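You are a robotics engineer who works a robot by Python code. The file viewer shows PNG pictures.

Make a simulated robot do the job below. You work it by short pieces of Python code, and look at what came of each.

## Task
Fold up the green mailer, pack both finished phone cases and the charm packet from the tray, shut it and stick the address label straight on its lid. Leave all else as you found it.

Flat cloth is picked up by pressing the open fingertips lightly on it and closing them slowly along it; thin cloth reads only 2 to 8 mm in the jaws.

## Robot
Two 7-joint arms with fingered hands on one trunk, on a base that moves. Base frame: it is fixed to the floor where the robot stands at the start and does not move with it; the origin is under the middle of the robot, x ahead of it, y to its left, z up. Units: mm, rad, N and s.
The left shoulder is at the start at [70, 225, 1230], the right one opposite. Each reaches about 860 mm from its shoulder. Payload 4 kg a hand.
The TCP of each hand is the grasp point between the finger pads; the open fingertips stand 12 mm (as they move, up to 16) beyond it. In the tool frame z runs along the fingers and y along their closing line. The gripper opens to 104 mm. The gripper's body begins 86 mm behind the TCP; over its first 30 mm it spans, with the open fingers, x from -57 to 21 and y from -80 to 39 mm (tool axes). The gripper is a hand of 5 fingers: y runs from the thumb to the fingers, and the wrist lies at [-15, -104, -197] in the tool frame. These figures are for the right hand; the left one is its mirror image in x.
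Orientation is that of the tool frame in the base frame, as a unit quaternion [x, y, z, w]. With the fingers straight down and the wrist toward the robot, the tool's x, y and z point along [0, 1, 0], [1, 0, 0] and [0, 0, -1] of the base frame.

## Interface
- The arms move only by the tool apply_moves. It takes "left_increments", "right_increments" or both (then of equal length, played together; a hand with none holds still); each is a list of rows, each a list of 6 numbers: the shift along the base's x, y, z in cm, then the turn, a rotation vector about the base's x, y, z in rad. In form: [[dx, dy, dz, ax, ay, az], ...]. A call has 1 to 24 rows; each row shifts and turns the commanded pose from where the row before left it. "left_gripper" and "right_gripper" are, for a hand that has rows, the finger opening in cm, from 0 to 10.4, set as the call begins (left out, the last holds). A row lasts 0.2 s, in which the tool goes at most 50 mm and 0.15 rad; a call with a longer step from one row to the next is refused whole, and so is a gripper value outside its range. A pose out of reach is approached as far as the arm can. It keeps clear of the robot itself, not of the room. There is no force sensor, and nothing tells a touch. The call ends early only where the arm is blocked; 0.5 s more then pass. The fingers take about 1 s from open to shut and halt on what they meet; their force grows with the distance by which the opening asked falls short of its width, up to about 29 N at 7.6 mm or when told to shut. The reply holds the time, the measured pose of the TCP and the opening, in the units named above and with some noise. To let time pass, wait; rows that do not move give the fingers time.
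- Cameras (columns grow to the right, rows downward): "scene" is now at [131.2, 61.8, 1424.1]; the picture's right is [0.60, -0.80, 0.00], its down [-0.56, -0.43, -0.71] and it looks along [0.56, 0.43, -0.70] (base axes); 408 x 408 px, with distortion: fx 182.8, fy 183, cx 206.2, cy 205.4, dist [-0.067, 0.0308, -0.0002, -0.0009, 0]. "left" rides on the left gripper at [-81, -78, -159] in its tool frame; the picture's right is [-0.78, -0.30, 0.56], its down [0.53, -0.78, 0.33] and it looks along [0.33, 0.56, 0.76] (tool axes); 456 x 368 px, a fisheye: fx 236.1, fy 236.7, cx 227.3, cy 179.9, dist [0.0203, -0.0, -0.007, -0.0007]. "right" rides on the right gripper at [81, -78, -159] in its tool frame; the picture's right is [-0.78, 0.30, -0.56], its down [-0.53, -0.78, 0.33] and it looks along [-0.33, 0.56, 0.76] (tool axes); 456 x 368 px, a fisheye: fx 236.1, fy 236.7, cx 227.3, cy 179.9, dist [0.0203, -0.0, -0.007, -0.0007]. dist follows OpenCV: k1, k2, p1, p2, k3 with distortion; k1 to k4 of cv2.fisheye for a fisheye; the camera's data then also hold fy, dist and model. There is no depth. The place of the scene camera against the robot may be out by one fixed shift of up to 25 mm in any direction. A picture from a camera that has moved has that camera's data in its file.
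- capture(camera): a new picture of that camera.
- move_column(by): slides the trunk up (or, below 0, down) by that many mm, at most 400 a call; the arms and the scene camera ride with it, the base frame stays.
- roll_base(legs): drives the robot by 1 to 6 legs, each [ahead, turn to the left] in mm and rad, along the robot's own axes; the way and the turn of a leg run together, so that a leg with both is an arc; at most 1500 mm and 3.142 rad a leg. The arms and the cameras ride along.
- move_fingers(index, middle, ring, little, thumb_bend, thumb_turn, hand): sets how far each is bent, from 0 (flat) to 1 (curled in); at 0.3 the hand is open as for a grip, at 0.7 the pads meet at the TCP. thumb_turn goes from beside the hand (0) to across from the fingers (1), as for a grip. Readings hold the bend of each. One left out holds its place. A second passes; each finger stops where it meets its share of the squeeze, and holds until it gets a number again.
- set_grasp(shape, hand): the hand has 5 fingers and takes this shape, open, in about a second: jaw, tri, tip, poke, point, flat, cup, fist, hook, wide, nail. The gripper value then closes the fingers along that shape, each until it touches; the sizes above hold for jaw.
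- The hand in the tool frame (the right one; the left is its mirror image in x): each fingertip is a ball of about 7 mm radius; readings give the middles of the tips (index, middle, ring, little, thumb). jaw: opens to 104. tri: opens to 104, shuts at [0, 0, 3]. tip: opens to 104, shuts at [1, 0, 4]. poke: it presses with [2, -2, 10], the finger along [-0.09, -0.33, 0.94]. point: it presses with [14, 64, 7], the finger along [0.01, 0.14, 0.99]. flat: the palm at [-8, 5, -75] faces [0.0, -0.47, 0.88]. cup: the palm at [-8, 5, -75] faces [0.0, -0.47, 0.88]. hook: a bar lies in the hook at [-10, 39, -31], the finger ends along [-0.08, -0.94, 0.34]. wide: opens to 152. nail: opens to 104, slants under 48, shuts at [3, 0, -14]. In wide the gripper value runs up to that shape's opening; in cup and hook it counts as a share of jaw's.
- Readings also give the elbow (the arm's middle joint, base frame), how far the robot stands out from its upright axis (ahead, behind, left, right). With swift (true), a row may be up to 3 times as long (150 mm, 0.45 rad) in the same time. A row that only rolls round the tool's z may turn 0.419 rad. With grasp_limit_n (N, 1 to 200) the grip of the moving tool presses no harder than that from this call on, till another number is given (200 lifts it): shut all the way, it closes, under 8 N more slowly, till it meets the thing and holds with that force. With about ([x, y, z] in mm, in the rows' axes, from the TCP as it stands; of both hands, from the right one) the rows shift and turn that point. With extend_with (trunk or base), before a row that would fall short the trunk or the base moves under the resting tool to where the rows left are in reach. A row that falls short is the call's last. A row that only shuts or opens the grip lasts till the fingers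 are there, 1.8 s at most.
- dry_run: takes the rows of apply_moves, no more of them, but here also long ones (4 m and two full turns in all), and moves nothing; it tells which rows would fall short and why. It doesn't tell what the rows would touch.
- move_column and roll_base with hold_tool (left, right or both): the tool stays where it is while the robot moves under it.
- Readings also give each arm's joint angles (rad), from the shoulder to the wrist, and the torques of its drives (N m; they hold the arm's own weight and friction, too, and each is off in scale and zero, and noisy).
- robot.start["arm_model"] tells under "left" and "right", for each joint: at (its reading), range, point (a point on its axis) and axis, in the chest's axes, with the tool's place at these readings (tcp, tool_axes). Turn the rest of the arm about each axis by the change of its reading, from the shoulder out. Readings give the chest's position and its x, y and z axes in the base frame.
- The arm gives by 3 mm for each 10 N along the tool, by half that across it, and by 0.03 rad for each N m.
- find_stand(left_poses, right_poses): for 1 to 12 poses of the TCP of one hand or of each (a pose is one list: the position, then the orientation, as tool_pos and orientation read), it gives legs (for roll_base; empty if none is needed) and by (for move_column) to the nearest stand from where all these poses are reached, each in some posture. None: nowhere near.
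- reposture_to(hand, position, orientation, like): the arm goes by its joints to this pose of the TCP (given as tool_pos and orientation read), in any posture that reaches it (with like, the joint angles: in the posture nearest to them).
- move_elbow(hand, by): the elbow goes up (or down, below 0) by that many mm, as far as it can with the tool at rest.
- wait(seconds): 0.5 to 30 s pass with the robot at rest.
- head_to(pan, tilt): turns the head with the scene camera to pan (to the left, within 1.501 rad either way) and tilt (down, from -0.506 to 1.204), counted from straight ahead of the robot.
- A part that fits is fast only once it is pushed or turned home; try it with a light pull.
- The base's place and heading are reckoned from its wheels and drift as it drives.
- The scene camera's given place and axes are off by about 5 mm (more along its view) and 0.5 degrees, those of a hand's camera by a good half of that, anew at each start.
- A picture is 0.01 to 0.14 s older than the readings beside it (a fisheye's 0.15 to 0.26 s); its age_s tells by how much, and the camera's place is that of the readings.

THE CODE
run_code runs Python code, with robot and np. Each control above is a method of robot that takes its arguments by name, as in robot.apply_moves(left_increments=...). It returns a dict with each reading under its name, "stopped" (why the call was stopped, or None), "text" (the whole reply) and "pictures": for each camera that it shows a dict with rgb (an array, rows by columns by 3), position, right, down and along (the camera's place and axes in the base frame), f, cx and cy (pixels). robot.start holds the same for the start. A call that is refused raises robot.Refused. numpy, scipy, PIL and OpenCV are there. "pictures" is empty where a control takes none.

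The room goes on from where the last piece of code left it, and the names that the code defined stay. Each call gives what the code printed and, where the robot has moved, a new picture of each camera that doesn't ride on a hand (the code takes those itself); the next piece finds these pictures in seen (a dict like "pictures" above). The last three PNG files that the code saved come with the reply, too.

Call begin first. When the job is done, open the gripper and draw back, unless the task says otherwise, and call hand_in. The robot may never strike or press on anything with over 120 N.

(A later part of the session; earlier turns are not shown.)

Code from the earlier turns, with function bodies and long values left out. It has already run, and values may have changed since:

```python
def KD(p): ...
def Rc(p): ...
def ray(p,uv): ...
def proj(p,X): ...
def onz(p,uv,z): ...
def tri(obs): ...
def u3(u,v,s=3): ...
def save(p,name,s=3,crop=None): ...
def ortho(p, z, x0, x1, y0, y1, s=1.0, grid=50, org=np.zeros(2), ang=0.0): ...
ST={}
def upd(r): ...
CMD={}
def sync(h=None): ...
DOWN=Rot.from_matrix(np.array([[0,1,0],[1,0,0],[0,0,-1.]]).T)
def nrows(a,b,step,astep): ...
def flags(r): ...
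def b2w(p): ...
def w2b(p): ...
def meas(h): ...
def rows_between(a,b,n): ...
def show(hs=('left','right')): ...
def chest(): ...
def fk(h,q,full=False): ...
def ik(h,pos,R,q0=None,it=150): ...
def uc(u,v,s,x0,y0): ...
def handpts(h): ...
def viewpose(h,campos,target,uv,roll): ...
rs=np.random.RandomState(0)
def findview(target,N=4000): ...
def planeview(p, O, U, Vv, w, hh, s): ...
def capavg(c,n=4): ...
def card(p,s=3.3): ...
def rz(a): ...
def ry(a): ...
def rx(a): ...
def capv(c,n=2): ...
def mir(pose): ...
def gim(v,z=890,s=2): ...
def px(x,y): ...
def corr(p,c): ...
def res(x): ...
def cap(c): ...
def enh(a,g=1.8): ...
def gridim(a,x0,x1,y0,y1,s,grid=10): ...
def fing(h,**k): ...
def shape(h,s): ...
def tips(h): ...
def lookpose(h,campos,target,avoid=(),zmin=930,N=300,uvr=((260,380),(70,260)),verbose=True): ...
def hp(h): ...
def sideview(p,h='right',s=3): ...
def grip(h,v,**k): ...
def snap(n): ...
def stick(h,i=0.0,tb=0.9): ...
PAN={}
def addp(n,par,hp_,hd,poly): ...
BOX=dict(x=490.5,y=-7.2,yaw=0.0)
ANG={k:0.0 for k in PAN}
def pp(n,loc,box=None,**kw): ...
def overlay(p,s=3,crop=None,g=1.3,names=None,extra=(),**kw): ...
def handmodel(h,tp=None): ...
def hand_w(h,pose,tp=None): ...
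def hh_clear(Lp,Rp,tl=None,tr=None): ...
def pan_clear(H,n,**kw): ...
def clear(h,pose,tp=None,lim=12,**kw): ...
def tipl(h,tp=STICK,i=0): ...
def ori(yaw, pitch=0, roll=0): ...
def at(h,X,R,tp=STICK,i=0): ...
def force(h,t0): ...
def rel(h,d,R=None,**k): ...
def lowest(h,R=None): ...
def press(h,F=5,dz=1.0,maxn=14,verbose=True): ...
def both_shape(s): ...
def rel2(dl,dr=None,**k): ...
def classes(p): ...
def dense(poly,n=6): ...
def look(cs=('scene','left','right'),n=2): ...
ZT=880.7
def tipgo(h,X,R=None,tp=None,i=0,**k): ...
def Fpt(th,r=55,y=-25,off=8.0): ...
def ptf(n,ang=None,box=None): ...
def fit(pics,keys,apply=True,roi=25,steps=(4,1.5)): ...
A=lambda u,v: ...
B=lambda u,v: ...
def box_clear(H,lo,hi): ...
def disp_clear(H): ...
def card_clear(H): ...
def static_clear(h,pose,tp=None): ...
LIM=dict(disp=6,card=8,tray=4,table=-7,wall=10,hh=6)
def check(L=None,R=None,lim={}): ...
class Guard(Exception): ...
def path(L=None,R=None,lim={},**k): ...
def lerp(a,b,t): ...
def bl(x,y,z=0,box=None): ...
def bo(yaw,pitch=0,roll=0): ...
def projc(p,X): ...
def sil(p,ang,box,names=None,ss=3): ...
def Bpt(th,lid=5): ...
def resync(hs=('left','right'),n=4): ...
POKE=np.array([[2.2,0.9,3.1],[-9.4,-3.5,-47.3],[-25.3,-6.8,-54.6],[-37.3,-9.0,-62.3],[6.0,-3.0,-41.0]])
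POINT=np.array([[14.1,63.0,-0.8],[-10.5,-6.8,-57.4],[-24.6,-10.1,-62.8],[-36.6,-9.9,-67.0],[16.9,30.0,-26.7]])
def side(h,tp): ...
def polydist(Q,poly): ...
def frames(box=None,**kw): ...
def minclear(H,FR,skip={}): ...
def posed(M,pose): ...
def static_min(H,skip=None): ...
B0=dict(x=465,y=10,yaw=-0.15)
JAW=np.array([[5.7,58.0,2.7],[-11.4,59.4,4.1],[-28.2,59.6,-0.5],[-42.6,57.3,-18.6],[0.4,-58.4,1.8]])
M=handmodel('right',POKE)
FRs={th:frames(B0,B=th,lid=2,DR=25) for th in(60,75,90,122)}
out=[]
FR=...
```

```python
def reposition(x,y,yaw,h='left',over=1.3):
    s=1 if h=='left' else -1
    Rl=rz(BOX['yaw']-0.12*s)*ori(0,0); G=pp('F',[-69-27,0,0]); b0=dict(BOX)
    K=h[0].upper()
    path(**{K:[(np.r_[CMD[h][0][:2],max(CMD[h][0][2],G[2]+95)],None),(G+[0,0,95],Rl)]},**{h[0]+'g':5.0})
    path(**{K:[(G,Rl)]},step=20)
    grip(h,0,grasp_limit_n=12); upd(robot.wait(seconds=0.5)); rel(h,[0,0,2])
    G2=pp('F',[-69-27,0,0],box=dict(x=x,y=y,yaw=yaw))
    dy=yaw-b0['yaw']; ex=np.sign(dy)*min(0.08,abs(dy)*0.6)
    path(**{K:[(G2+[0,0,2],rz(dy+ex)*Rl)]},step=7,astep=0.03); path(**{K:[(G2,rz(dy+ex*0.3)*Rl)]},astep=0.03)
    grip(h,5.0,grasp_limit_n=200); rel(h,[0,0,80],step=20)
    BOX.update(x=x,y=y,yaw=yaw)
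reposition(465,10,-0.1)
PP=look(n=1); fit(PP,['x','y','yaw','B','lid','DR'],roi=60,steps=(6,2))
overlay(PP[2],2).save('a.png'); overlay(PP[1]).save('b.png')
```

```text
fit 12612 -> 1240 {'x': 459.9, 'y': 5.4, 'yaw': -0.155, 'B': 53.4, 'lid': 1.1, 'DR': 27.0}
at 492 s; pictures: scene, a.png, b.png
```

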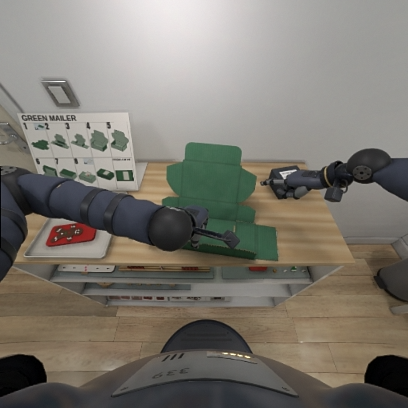

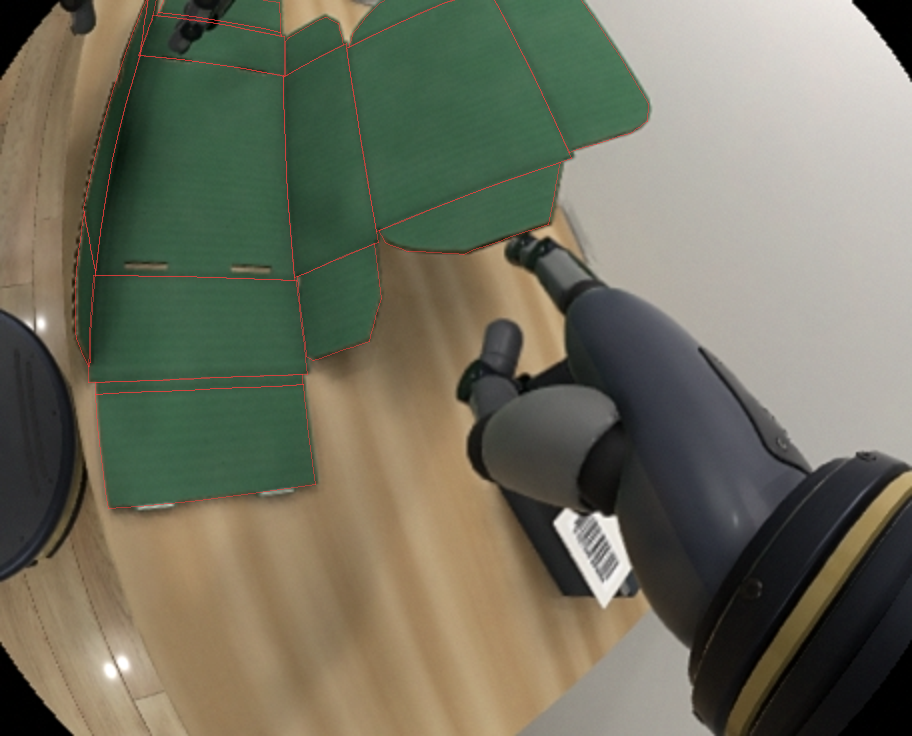

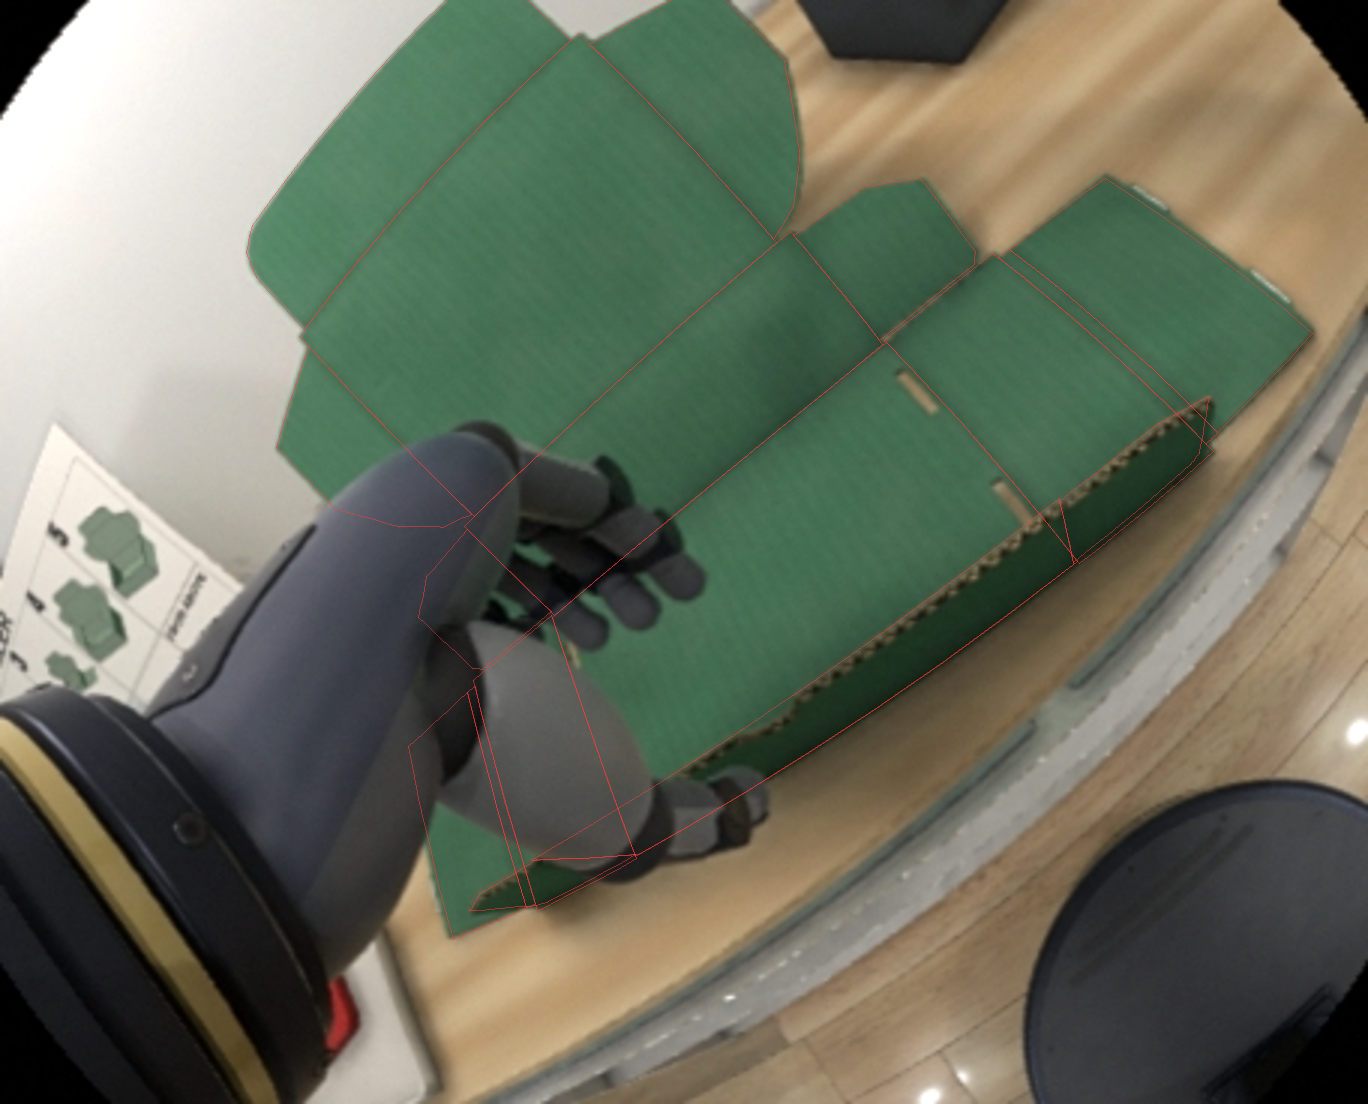

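```python
ANG['F']=87
Rh=bo(0,-2)
path(L=[at('left',bl(-12,-62,110),Rh,JAW,1)],lg=10.4); path(L=[at('left',bl(-12,-62,12),Rh,JAW,1)],step=15)
tl=press('left',14,1.5,12,verbose=False); print(force('left',tl),ST['left_fingertips'],tips('left').round())
shape('right','jaw'); robot.wait(seconds=0.7); shape('right','poke'); upd(robot.wait(seconds=1)); print(ST['right_fingertips'])
def Bp(th,y=-82,r=59): return pp('B',[69+r,y,-8.5],B=th)
def report(h,poses,tp,angs,skip={}):
    M=handmodel(h,side(h,tp))
    for ps,a in zip(poses,angs):
        H=posed(M,ps); c=minclear(H,frames(**a),skip); q,e,ea,_=ik(h,*ps); o='left' if h=='right' else 'right'
        hh=hh_clear(CMD['left'],ps,tr=tp) if h=='right' else hh_clear(ps,CMD['right'],tl=side(h,tp))
        print(a,'pan',round(c[0],1),c[1:],'stat',round(static_min(H),1),'hh',round(hh),q.round(2),round(e,1))
Rp=bo(58,12,58)
P_=[at('right',X,Rp,POKE) for X in(Bp(50,-200)+[10,0,60],Bp(50,-190)+[12,0,8],Bp(50,-130)+[10,0,6],Bp(50)+[8,0,5],Bp(60),Bp(75),Bp(90),Bp(123))]
report('right',P_,POKE,[dict(B=b) for b in(54,54,54,54,60,75,90,123)],{'B':[8,9],'lid':[8,9]})
```

```text
[ 0.128  1.233 14.19 ] [[-7.0, 58.7, 2.7], [10.4, 59.9, 3.9], [28.1, 58.4, 1.4], [43.0, 57.7, -19.3], [-0.5, -58.9, 1.7]] [[434. -72. 891.]
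 [438. -55. 890.]
 [439. -38. 892.]
 [439. -23. 913.]
 [319. -48. 884.]]
[[2.3, 0.6, 3.2], [-8.9, -3.8, -46.4], [-25.5, -7.4, -54.9], [-38.0, -7.5, -61.7], [6.1, -2.7, -40.6]]
{'B': 54} pan 39.8 ('DR', 8) stat 38.6 hh 181 [ 1.03  0.55 -0.87  0.73  1.97 -1.66 -0.35] 0.0
{'B': 54} pan 23.3 ('BR', 9) stat -1.8 hh 166 [ 1.01  0.42 -0.81  0.49  1.85 -1.67 -0.51] 0.0
{'B': 54} pan 9.4 ('BR', 9) stat 22.8 hh 136 [ 1.    0.35 -0.8   0.56  1.83 -1.59 -0.42] 0.0
{'B': 54} pan 6.4 ('DR', 70) stat 21.8 hh 125 [ 1.    0.27 -0.8   0.56  1.79 -1.54 -0.37] 0.0
{'B': 60} pan 3.2 ('DR', 70) stat 23.9 hh 110 [ 0.94  0.34 -0.83  0.74  1.83 -1.49 -0.29] 0.0
{'B': 75} pan 10.6 ('DR', 70) stat 31.9 hh 97 [ 0.9   0.4  -0.84  0.88  1.85 -1.46 -0.22] 0.0
{'B': 90} pan 15.5 ('DR', 9) stat 36.1 hh 83 [ 0.86  0.45 -0.84  1.    1.86 -1.43 -0.16] 0.0
{'B': 123} pan 15.5 ('DR', 9) stat 31.2 hh 50 [ 0.78  0.52 -0.84  1.2   1.86 -1.37 -0.09] 0.0
at 510 s; pictures: scene
```

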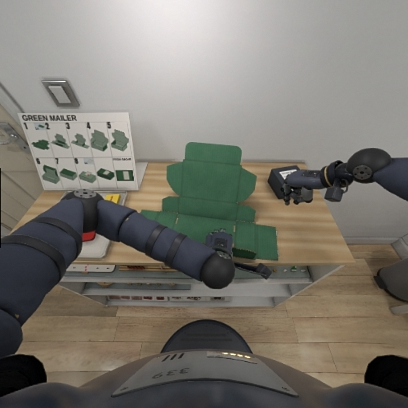

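```python
def sweep(h,poses,tp=None,FR=None,skip={}):
    M=handmodel(h,tp); FR=FR or frames(); cur=CMD[h]; best=(1e9,)
    for j,tg in enumerate(poses):
        tg=(np.array(tg[0],float),tg[1] if tg[1] is not None else cur[1]); n=nrows(cur,tg,8,0.06)
        for k in range(1,n+1):
            c=minclear(posed(M,lerp(cur,tg,k/n)),FR,skip)
            if c[0]<best[0]: best=(round(c[0],1),c[1],c[2],j,k,n)
        cur=tg
    return best
def free(h,poses,mn=3,**k):
    c=sweep(h,poses)
    if c[0]<mn: raise Guard('mailer '+str(c))
    return path(**{h[0].upper():poses},**k)
free('right',[([540,-260,1040],Rp),at('right',Bp(50,-200)+[10,0,70],Rp,POKE),at('right',Bp(50,-150)+[12,0,22],Rp,POKE),at('right',Bp(50,-125)+[10,0,6],Rp,POKE),at('right',Bp(50)+[8,0,5],Rp,POKE)],step=25)
show(['right']); tr=np.array(ST['right_joint torques'])
for th in(58,70,82,94,104):
    tipgo('right',Bp(th),None,POKE,step=6); print(th,(tips('right')[0]-Bp(th)).round(1),force('right',tr).round(1),force('left',tl).round(1))
PP=look(n=1); ANG.update(B=100,lid=1); fit(PP,['x','y','yaw','B','lid'],roi=50)
overlay(PP[2]).save('a.png'); overlay(PP[1],2).save('b.png')
```

```text
right pos [567.7 -96.3 925.7] err [-1.9 -0.  -1. ] rerr [-0.     0.001 -0.004] open 0.0 q [1.159, 0.354, -1.471, 0.585, 2.424, -1.37, -0.457] elb [ 360. -323. 1147.]
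58 [-1.9  0.3  0.3] [ 1.  -0.9  0.6] [ 0.8  0.8 14.9]
70 [-1.3 -0.  -1.3] [ 1.1 -0.9 -0.8] [-0.   1.1 16.2]
82 [ 0.3 -1.3 -2.5] [ 2.  -0.3 -1.9] [-0.3  1.4 16.5]
94 [-0.8  0.8 -2.2] [ 3.  -0.4 -1.3] [-0.3  1.1 15.9]
104 [ 0.3 -0.9 -0.2] [ 2.5 -0.8 -0.5] [-0.3  1.2 16.3]
fit 5614 -> 1885 {'x': 461.2, 'y': 4.4, 'yaw': -0.162, 'B': 104.6, 'lid': -0.6}
at 523 s; pictures: scene, a.png, b.png
```

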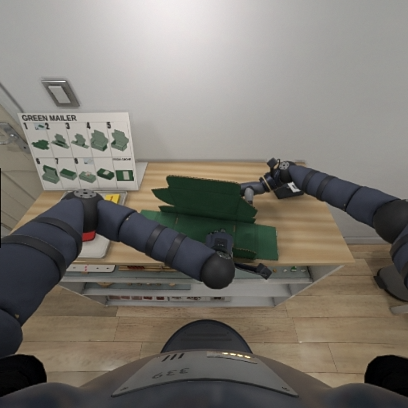

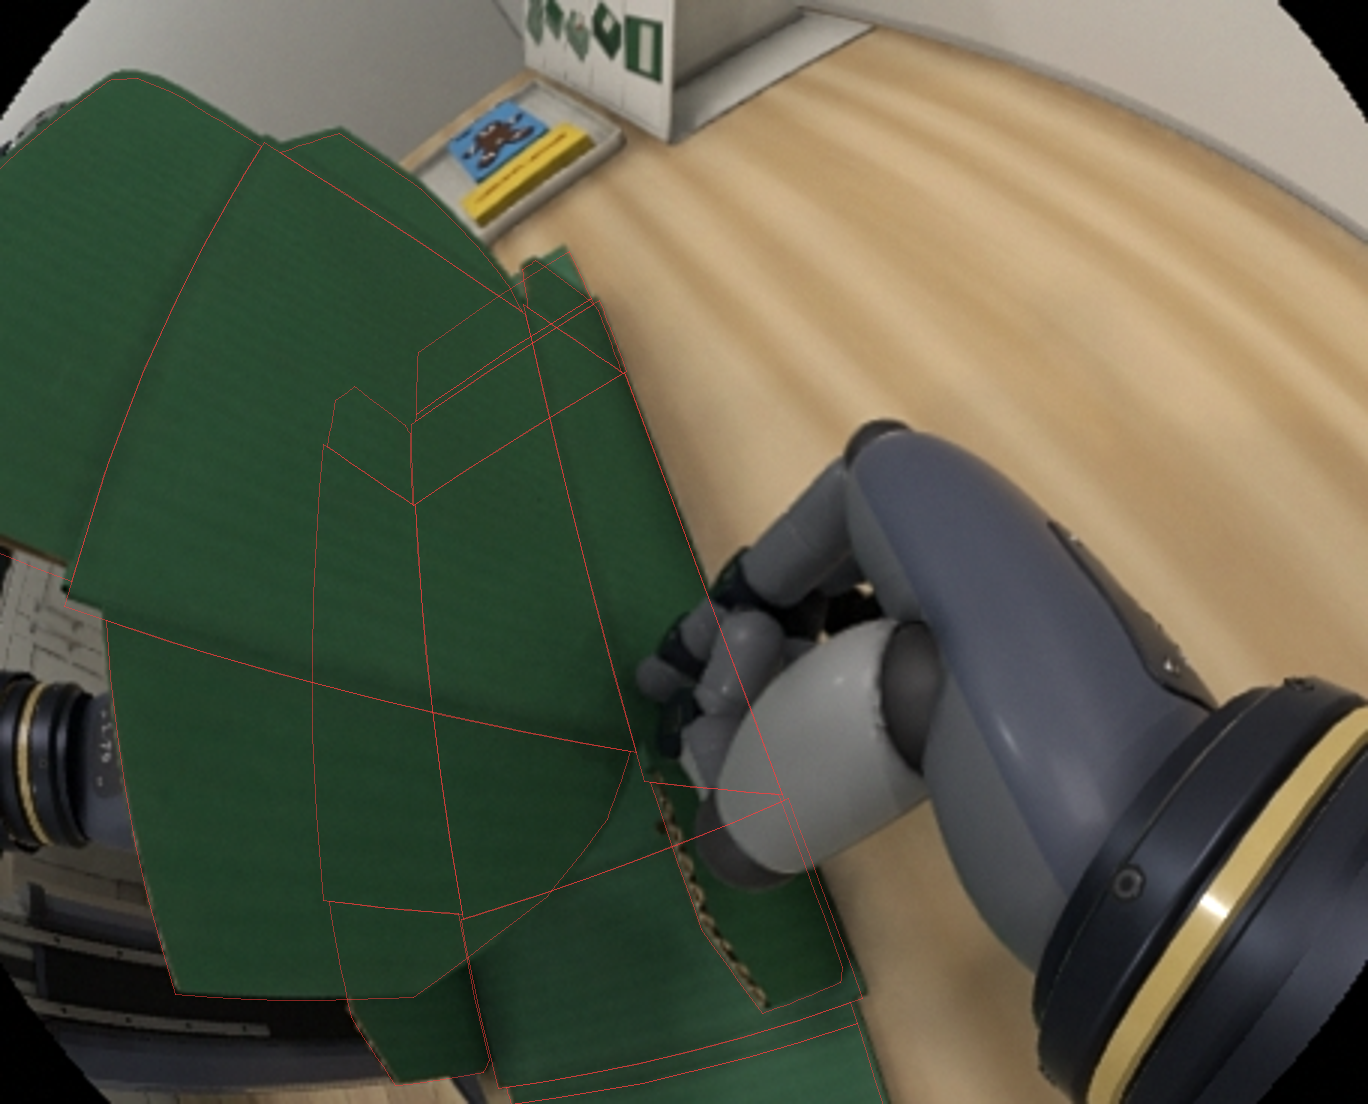

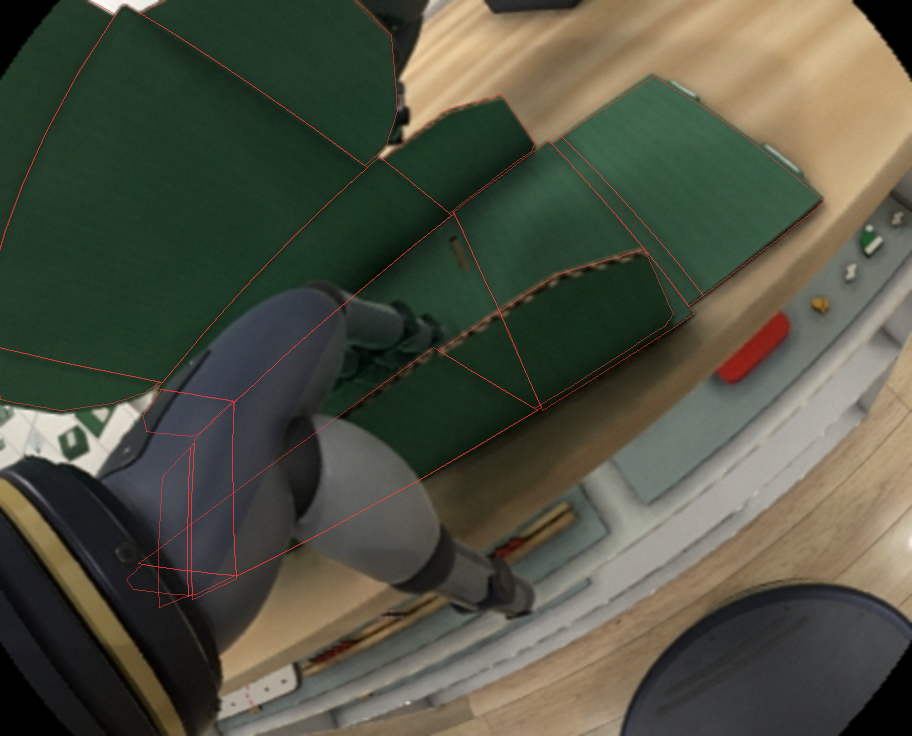

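```python
for th in(113,122):
    tipgo('right',Bp(th),None,POKE,step=6); print(th,(tips('right')[0]-Bp(th)).round(1),force('right',tr).round(1),force('left',tl).round(1))
PP=look(n=1); ANG.update(B=122); fit(PP,['x','y','yaw','B','lid'],roi=40,steps=(2,))
for th in(108,94,80,68):
    tipgo('right',Bp(th),None,POKE,step=8)
PP=look(n=1); ANG.update(B=89,lid=0); fit(PP,['x','y','yaw','B','lid'],roi=50)
overlay(PP[2],2).save('a.png'); overlay(PP[1]).save('b.png')
```

```text
113 [ 0.8  1.2 -1.3] [ 1.8 -2.8  2.1] [ 0.2  1.  15.1]
122 [ 2.4  2.3 -0.5] [ 2.4 -2.   1.6] [-0.2  1.2 16.5]
fit 2812 -> 1427 {'x': 461.2, 'y': 4.9, 'yaw': -0.16, 'B': 120.4, 'lid': -0.1}
fit 7112 -> 2392 {'x': 462.0, 'y': 5.0, 'yaw': -0.162, 'B': 81.9, 'lid': 0.9}
at 530 s; pictures: scene, a.png, b.png
```

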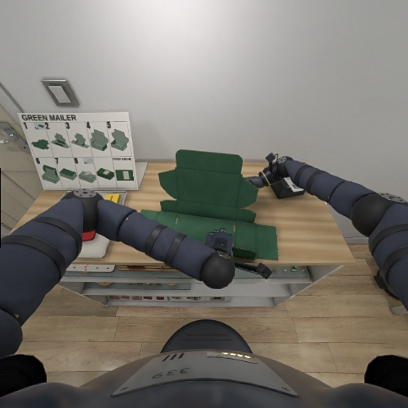

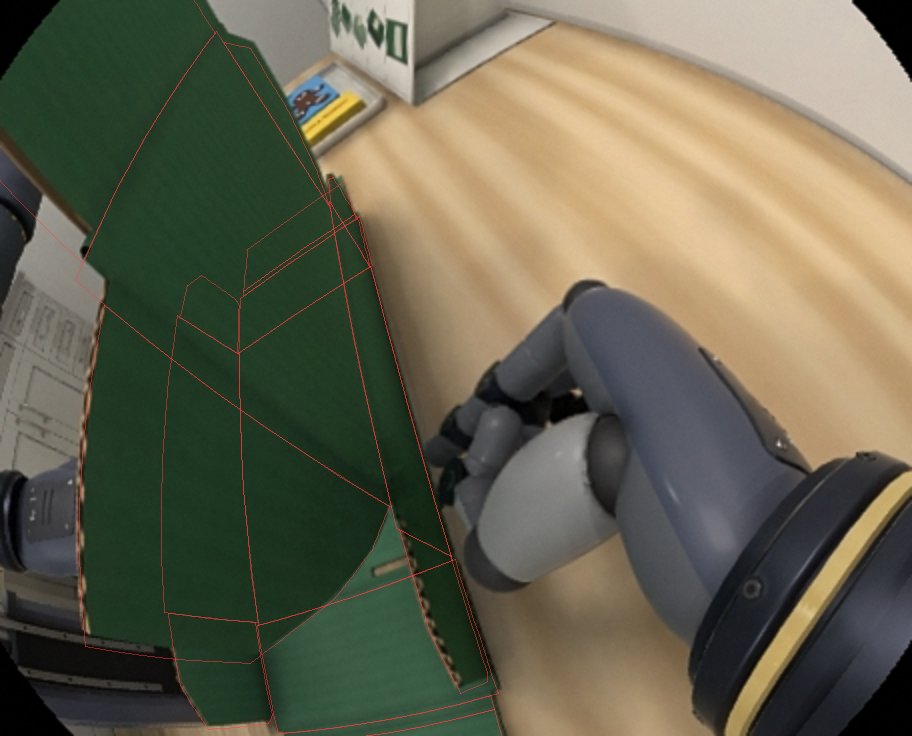

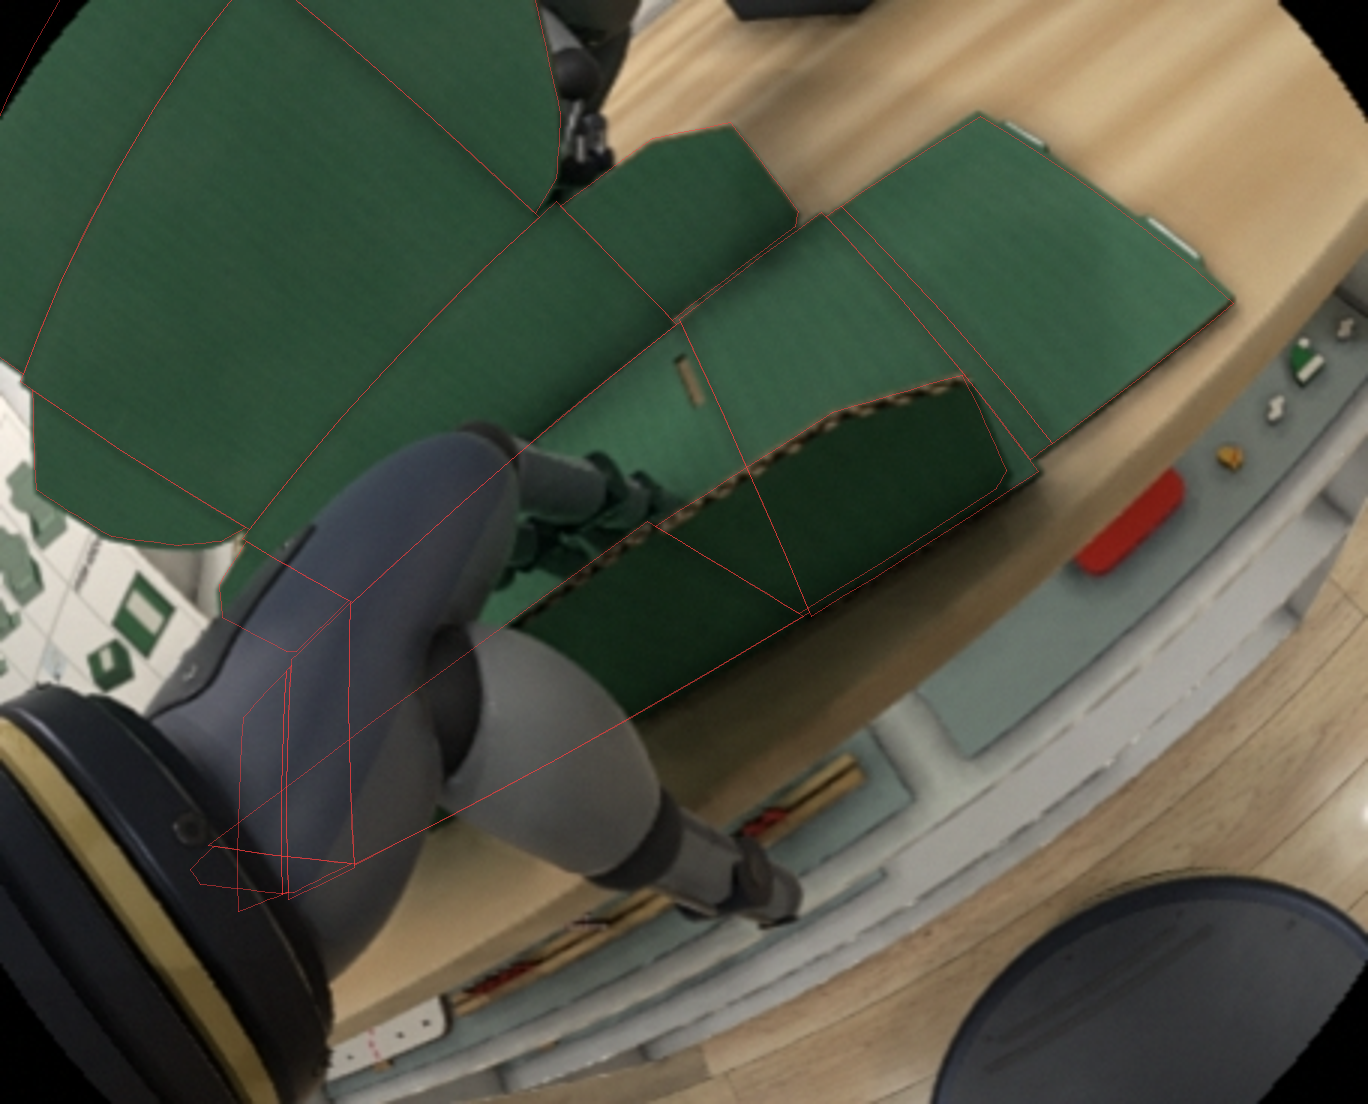

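```python
print(minclear(hand_w('left',meas('left')),frames(B=135,lid=0),{'base':list(range(5,10))+list(range(20,25))+list(range(35,40))}))
for th in(85,100,115,126,134):
    tipgo('right',Bp(th),None,POKE,step=7); print(th,(tips('right')[0]-Bp(th)).round(1),force('right',tr).round(1),force('left',tl).round(1))
PP=look(n=1); ANG.update(B=133); fit(PP,['x','y','yaw','B','lid'],roi=40,steps=(2,))
for th in(120,105,90,72):
    tipgo('right',Bp(th),None,POKE,step=8)
robot.wait(seconds=1.5)
PP=look(n=1); ANG.update(B=89,lid=0); fit(PP,['x','y','yaw','B','lid'],roi=50)
overlay(PP[2],2).save('a.png'); overlay(PP[1]).save('b.png')
```

```text
(np.float64(7.368592120383711), 'lid', 25)
85 [-0.2 -1.  -0.6] [ 0.6 -0.9 -0.5] [ 0.7  0.8 14.6]
100 [-1.8 -0.8 -1.4] [ 1.  -0.  -0.3] [ 0.2  0.9 15.7]
115 [-0.3 -0.5 -1.5] [ 2.7 -1.   0.4] [ 0.1  1.3 16. ]
126 [ 0.3 -1.4 -1. ] [ 3.1 -2.4  2.8] [ 0.6  0.8 15.1]
134 [ 2.4  0.3 -0. ] [ 3.6 -1.6  2. ] [ 0.3  1.  15.4]
fit 3025 -> 2110 {'x': 460.8, 'y': 6.0, 'yaw': -0.162, 'B': 133.0, 'lid': 1.6}
fit 11080 -> 1831 {'x': 462.0, 'y': 4.4, 'yaw': -0.162, 'B': 97.3, 'lid': 0.3}
at 543 s; pictures: scene, a.png, b.png
```

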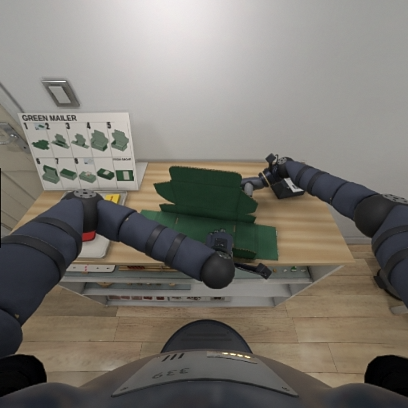

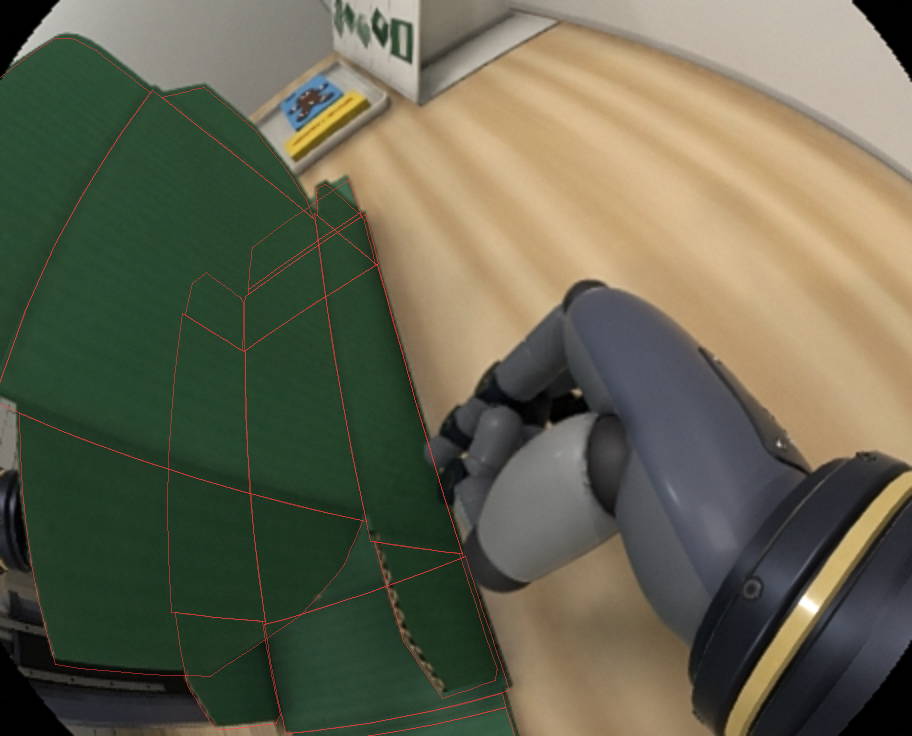

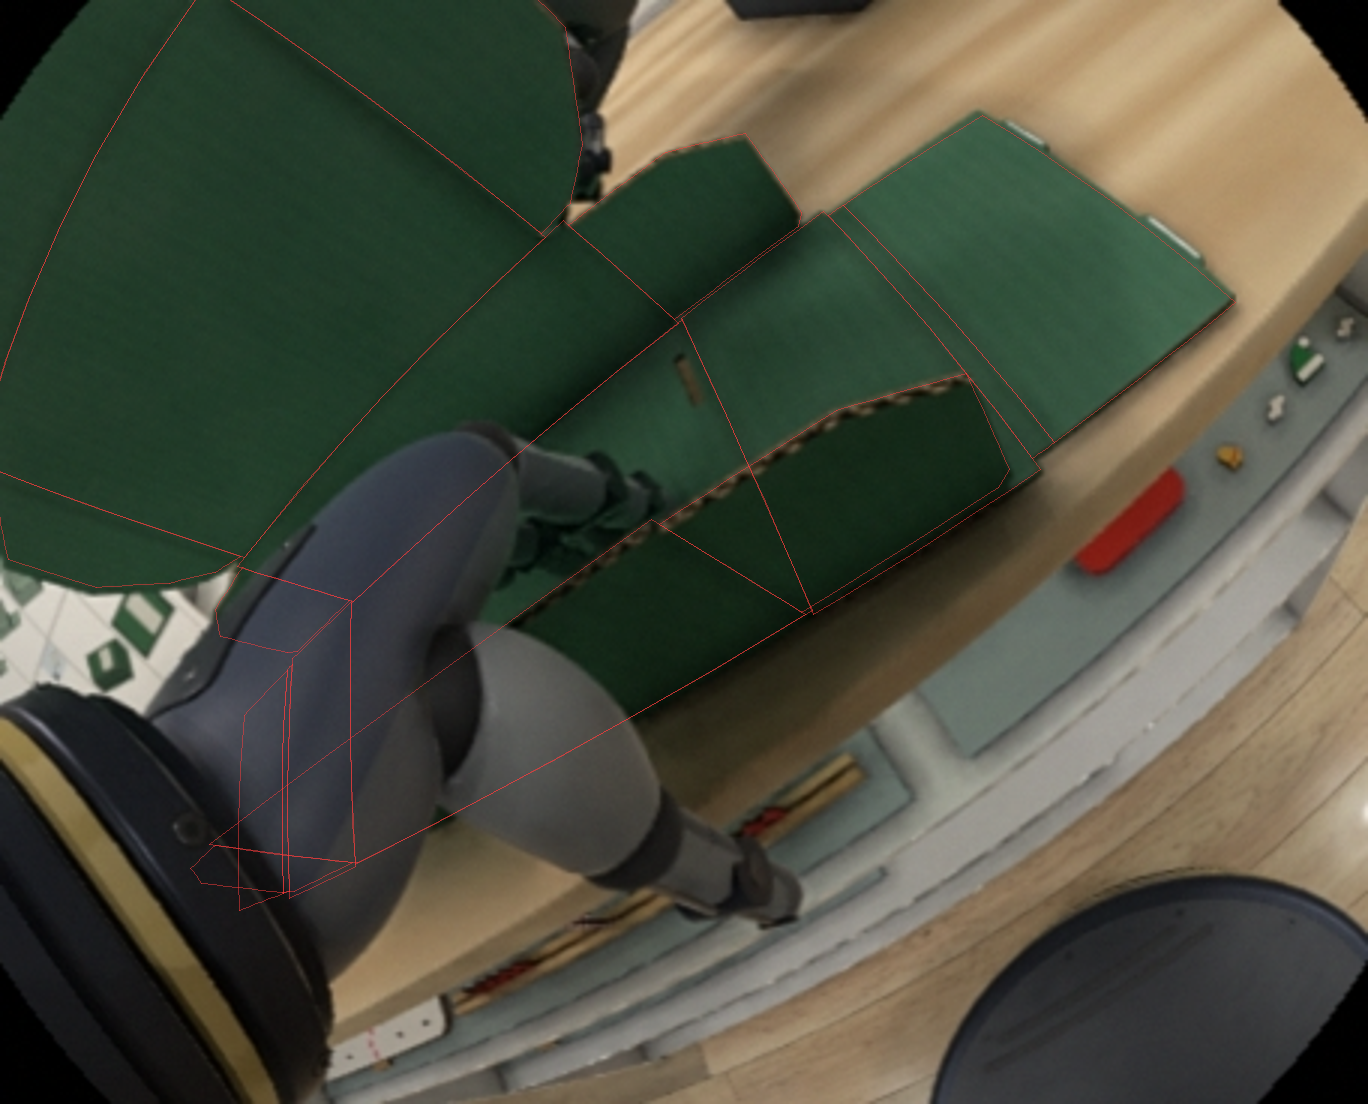

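```python
free('right',[at('right',Bp(60,-125)+[10,0,10],Rp,POKE),at('right',Bp(50,-150)+[12,0,25],Rp,POKE),at('right',Bp(50,-200)+[10,0,75],Rp,POKE),([520,-290,1050],Rp),([450,-290,1050],bo(50,-35))],step=30)
def straddle(h,y,F=14,x=-12):
    K=h[0].upper(); R=bo(0,-2); up=at(h,bl(x,y,100),R,JAW,1)
    free(h,[(np.r_[CMD[h][0][:2],max(CMD[h][0][2],up[0][2])],None),up],mn=-9,step=25)
    path(**{K:[at(h,bl(x,y,12),R,JAW,1)]},step=18)
    return press(h,F,1.5,12,verbose=False)
tl=straddle('left',30); print(force('left',tl))
PP=look(n=1); fit(PP,['x','y','yaw','B','lid','DR'],roi=40)
overlay(PP[2],2).save('a.png'); overlay(PP[1],2).save('b.png')
Rq=bo(35,-50)
Xs=[pp('DR',[215,-148,9]),pp('DR',[215,-148,9],DR=10,B=85),pp('DR',[215,-148,9],DR=-15,B=75)]
report('right',[at('right',X,Rq,POKE) for X in Xs],POKE,[{},dict(DR=10,B=85),dict(DR=-15,B=75)],{'DR':[8,9]})
```

```text
[-1.886  2.348 14.941]
fit 2107 -> 1421 {'x': 461.6, 'y': 6.6, 'yaw': -0.159, 'B': 97.5, 'lid': 0.4, 'DR': 27.1}
{} pan 0.6 ('DR', 21) stat 134.9 hh 60 [ 0.65  1.17 -1.41  2.36  2.25  0.8  -1.31] 0.0
{'DR': 10, 'B': 85} pan 6.9 ('DR', 19) stat 141.2 hh 74 [ 0.81  1.17 -1.47  2.26  2.31  0.72 -1.24] 0.0
{'DR': -15, 'B': 75} pan 13.9 ('DR', 7) stat 134.6 hh 93 [ 0.91  1.13 -1.49  2.11  2.3   0.64 -1.15] 0.0
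at 561 s; pictures: scene, a.png, b.png
```

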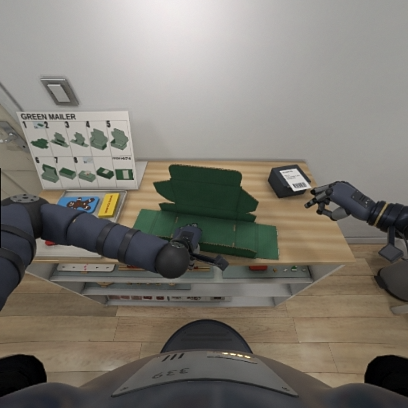

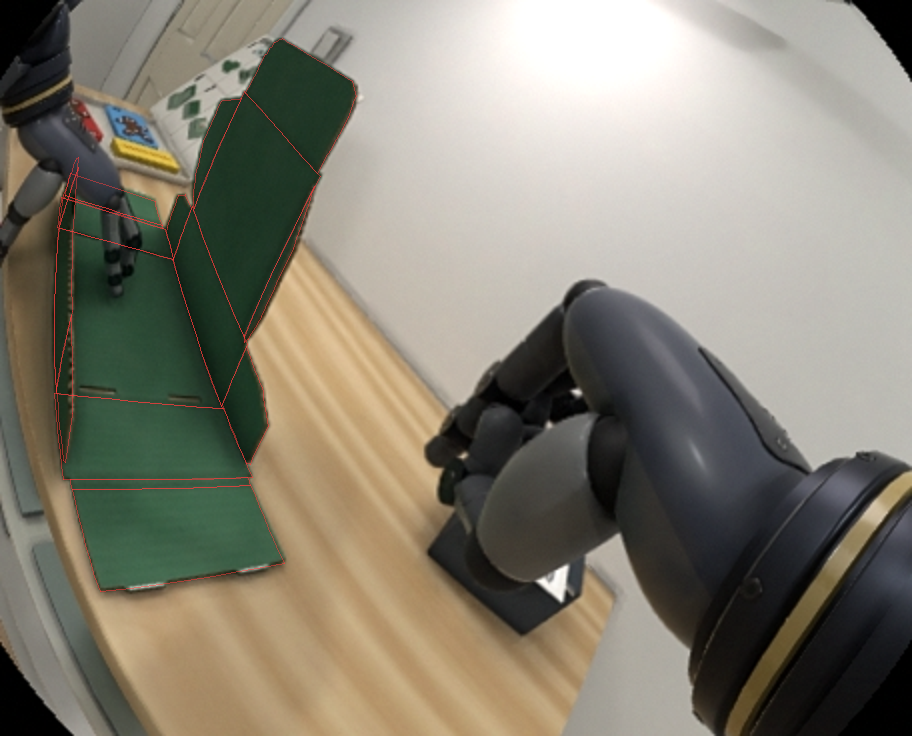

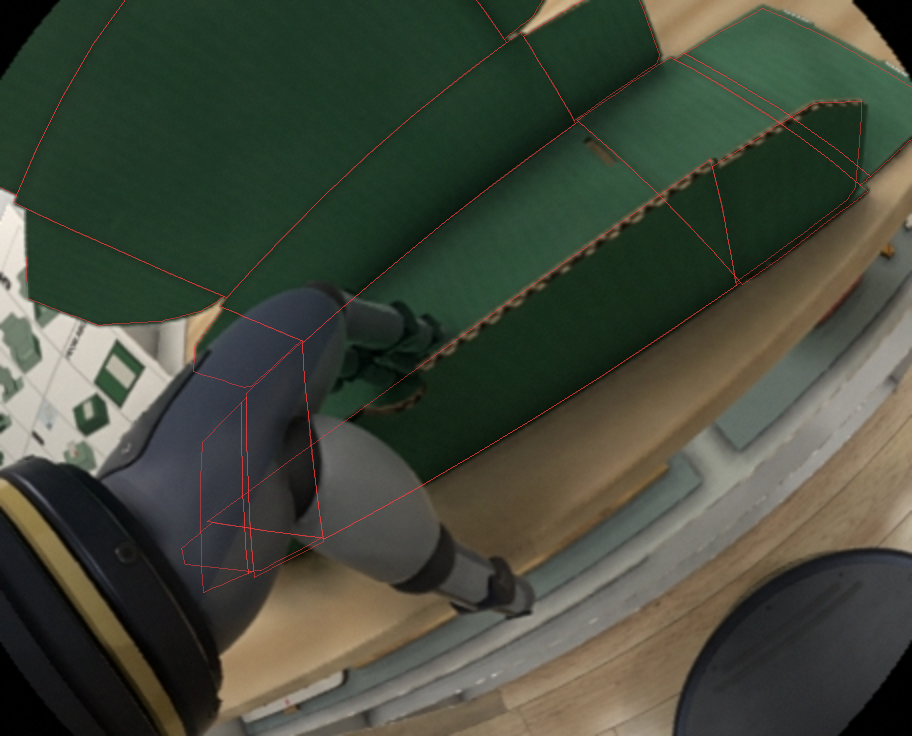

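```python
Rq=bo(25,-48)
def Dp(**k): return pp('DR',[230,-150,8.5],**k)
X0=Dp(); nb=rz(BOX['yaw']).apply([1,0,0])
free('right',[at('right',X0-nb*30+[0,-40,0],Rq,POKE),at('right',X0-nb*14,Rq,POKE)],mn=1,step=25)
tipgo('right',[X0,Dp(B=88,DR=24),Dp(B=80,DR=20)],None,POKE,step=7)
PP=look(n=1); ANG.update(B=80,DR=20); fit(PP,['B','lid','DR'],roi=50)
tipgo('right',[Dp(B=90,DR=24),X0-nb*14],None,POKE,step=8)
robot.wait(seconds=1); PP=look(n=1); ANG.update(B=93,DR=25,lid=0); fit(PP,['x','y','yaw','B','lid','DR'],roi=50)
overlay(PP[2],2).save('a.png'); overlay(PP[1],2).save('b.png')
```

```text
!! ['right hand out of reach, approached as far as the arm can: row 5 (row 5: joint 4 at its end (1 is at the shoulder); short by 13.0 mm and 0.052 rad)']
Traceback (most recent call last):
  File "code71", line 5, in <module>
    free('right',[at('right',X0-nb*30+[0,-40,0],Rq,POKE),at('right',X0-nb*14,Rq,POKE)],mn=1,step=25)
    ~~~~^^^^^^^^^^^^^^^^^^^^^^^^^^^^^^^^^^^^^^^^^^^^^^^^^^^^^^^^^^^^^^^^^^^^^^^^^^^^^^^^^^^^^^^^^^^^
  File "code67", line 14, in free
    return path(**{h[0].upper():poses},**k)
  File "code47", line 36, in path
    if ok is False: raise Guard('move ended short')
                    ^^^^^^^^^^^^^^^^^^^^^^^^^^^^^^^
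Guard: move ended short
at 563 s; pictures: scene
```

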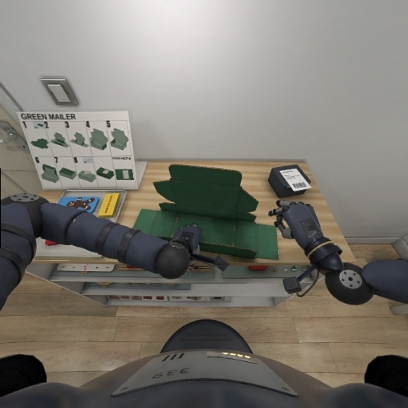

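```python
def wdist(h,pose):
    s=1 if h=='right' else -1; cp,cR=chest()
    return np.linalg.norm(pose[0]+pose[1].apply([-15*s,-104,-197])-cp-cR.apply([70,-225*s,0]))
for q4 in(0.035,0.3,2.4,2.513):
    q=np.array(ST['right_joint angles']);q[3]=q4; print(q4,wdist('right',fk('right',q)))
print(wdist('right',meas('right')))
_sc=static_clear
def static_clear(h,pose,tp=None):
    d=_sc(h,pose,tp); w=wdist(h,pose); d['near']=w-WMIN; d['far']=WMAX-w; return d
WMIN,WMAX=222,632
LIM.update(near=0,far=0)
resync(['right'])
for o in((25,-70),(35,-65),(45,-60)):
    ps=at('right',X0-nb*20,bo(*o),POKE); print(o,wdist('right',ps)); report('right',[ps],POKE,[{}])
```

```text
0.035 640.9392611910342
0.3 639.1289401015888
2.4 269.9439434380018
2.513 236.75175722031165
238.34477257498992
(25, -70) 304.0696011737946
{} pan 17.8 ('DR', 9) stat 127.2 hh 43 [ 0.13  0.96 -1.09  2.28  1.63  1.   -1.2 ] 0.0
(35, -65) 296.2439934227774
{} pan 17.8 ('DR', 9) stat 134.7 hh 70 [ 0.29  1.13 -1.18  2.31  1.7   0.86 -1.04] 0.0
(45, -60) 298.98204930372117
{} pan 17.8 ('DR', 9) stat 141.7 hh 98 [ 0.42  1.24 -1.22  2.3   1.68  0.65 -0.84] 0.0
at 565 s; pictures: scene
```

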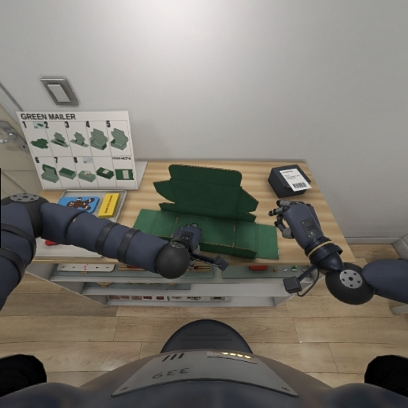

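```python
WMIN,WMAX=240,636
Rq=bo(32,-68)
free('right',[(CMD['right'][0]+[0,20,-15],Rq),at('right',X0-nb*30+[0,-30,0],Rq,POKE),at('right',X0-nb*14,Rq,POKE)],mn=1,step=25,lim=dict(near=-10))
tipgo('right',[X0,Dp(B=88,DR=24),Dp(B=80,DR=20)],None,POKE,step=7)
PP=look(n=1); ANG.update(B=80,DR=20); fit(PP,['B','lid','DR'],roi=50)
tipgo('right',[Dp(B=90,DR=24),X0-nb*14],None,POKE,step=8)
robot.wait(seconds=1); PP=look(n=1); ANG.update(B=93,DR=25,lid=0); fit(PP,['x','y','yaw','B','lid','DR'],roi=50)
overlay(PP[2],2).save('a.png'); overlay(PP[1],2).save('b.png')
```

```text
fit 2259 -> 1803 {'B': 80.7, 'lid': -2.1, 'DR': 20.8}
fit 9784 -> 2224 {'x': 461.1, 'y': 6.5, 'yaw': -0.157, 'B': 83.0, 'lid': 0.2, 'DR': 22.1}
at 577 s; pictures: scene, a.png, b.png
```

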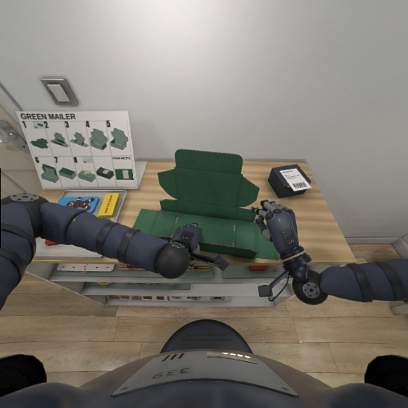

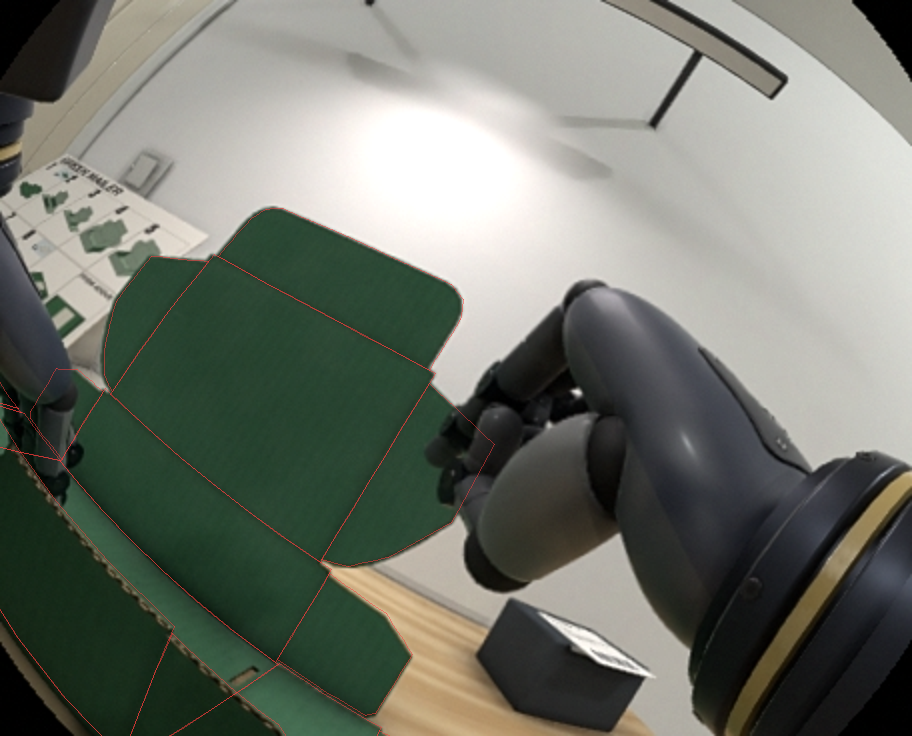

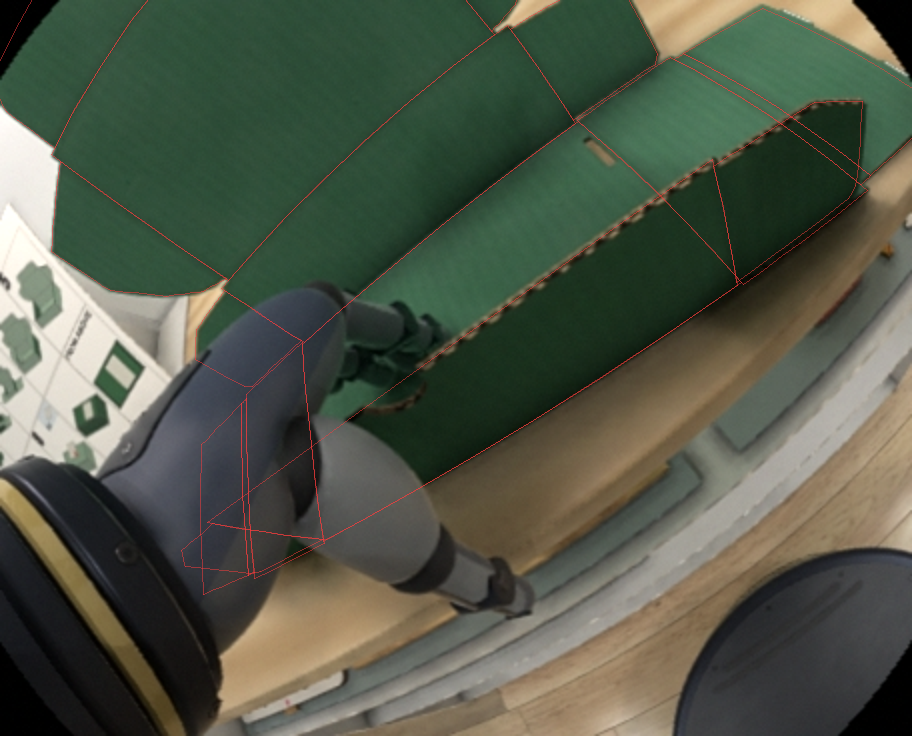

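```python
free('right',[at('right',X0-nb*30+[0,-70,10],Rq,POKE),([450,-260,1080],bo(50,-20))],mn=1,step=25)
shape('right','jaw'); grip('right',4.2); upd(robot.wait(seconds=1)); J42=np.array(ST['right_fingertips']); print(J42)
def couple(dr,B=88,hgt=232):
    I=pp('lid',[hgt,-101,-9],B=B,lid=0); T=pp('DR',[hgt,-150,8.5],B=B,lid=0,DR=dr); T[2]=I[2]
    v=I-T; vl=DOWN.apply(J42[0]-J42[4]); yaw=np.arctan2(v[1],v[0])-np.arctan2(vl[1],vl[0])
    return at('right',I,rz(yaw)*DOWN,J42,0),np.degrees(yaw),np.linalg.norm(v)
for dr in(40,22,0,-20,-35):
    ps,yw,d=couple(dr); print(dr,round(yw),round(d)); report('right',[ps],J42,[dict(B=88,DR=min(dr,22))],{'lid':[8,9],'DR':[8,9,70,71]})
```

```text
[[  6.8  28.3   3.8]
 [-10.2  28.1   3.6]
 [-27.5  28.9   1. ]
 [-43.   31.2 -12.2]
 [ -0.6 -29.2   2.7]]
40 18 57
{'B': 88, 'DR': 22} pan -0.6 ('T', 10) stat 156.9 hh 148 [ 1.32  0.83 -1.34  2.13  0.91 -1.32  0.99] 0.0
22 34 55
{'B': 88, 'DR': 22} pan -1.1 ('T', 10) stat 156.9 hh 154 [ 1.19  0.86 -1.18  2.06  1.06 -1.21  0.57] 0.0
0 54 52
{'B': 88, 'DR': 0} pan -1.9 ('T', 10) stat 156.9 hh 170 [ 1.14  0.85 -1.08  1.92  1.34 -1.16  0.03] 0.0
-20 73 49
{'B': 88, 'DR': -20} pan -2.8 ('T', 10) stat 156.9 hh 170 [ 1.15  0.8  -1.06  1.74  1.59 -1.23 -0.46] 0.0
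-35 89 47
{'B': 88, 'DR': -35} pan -3.5 ('T', 10) stat 156.9 hh 170 [ 1.2   0.72 -1.08  1.58  1.75 -1.34 -0.79] 0.0
at 587 s; pictures: scene
```

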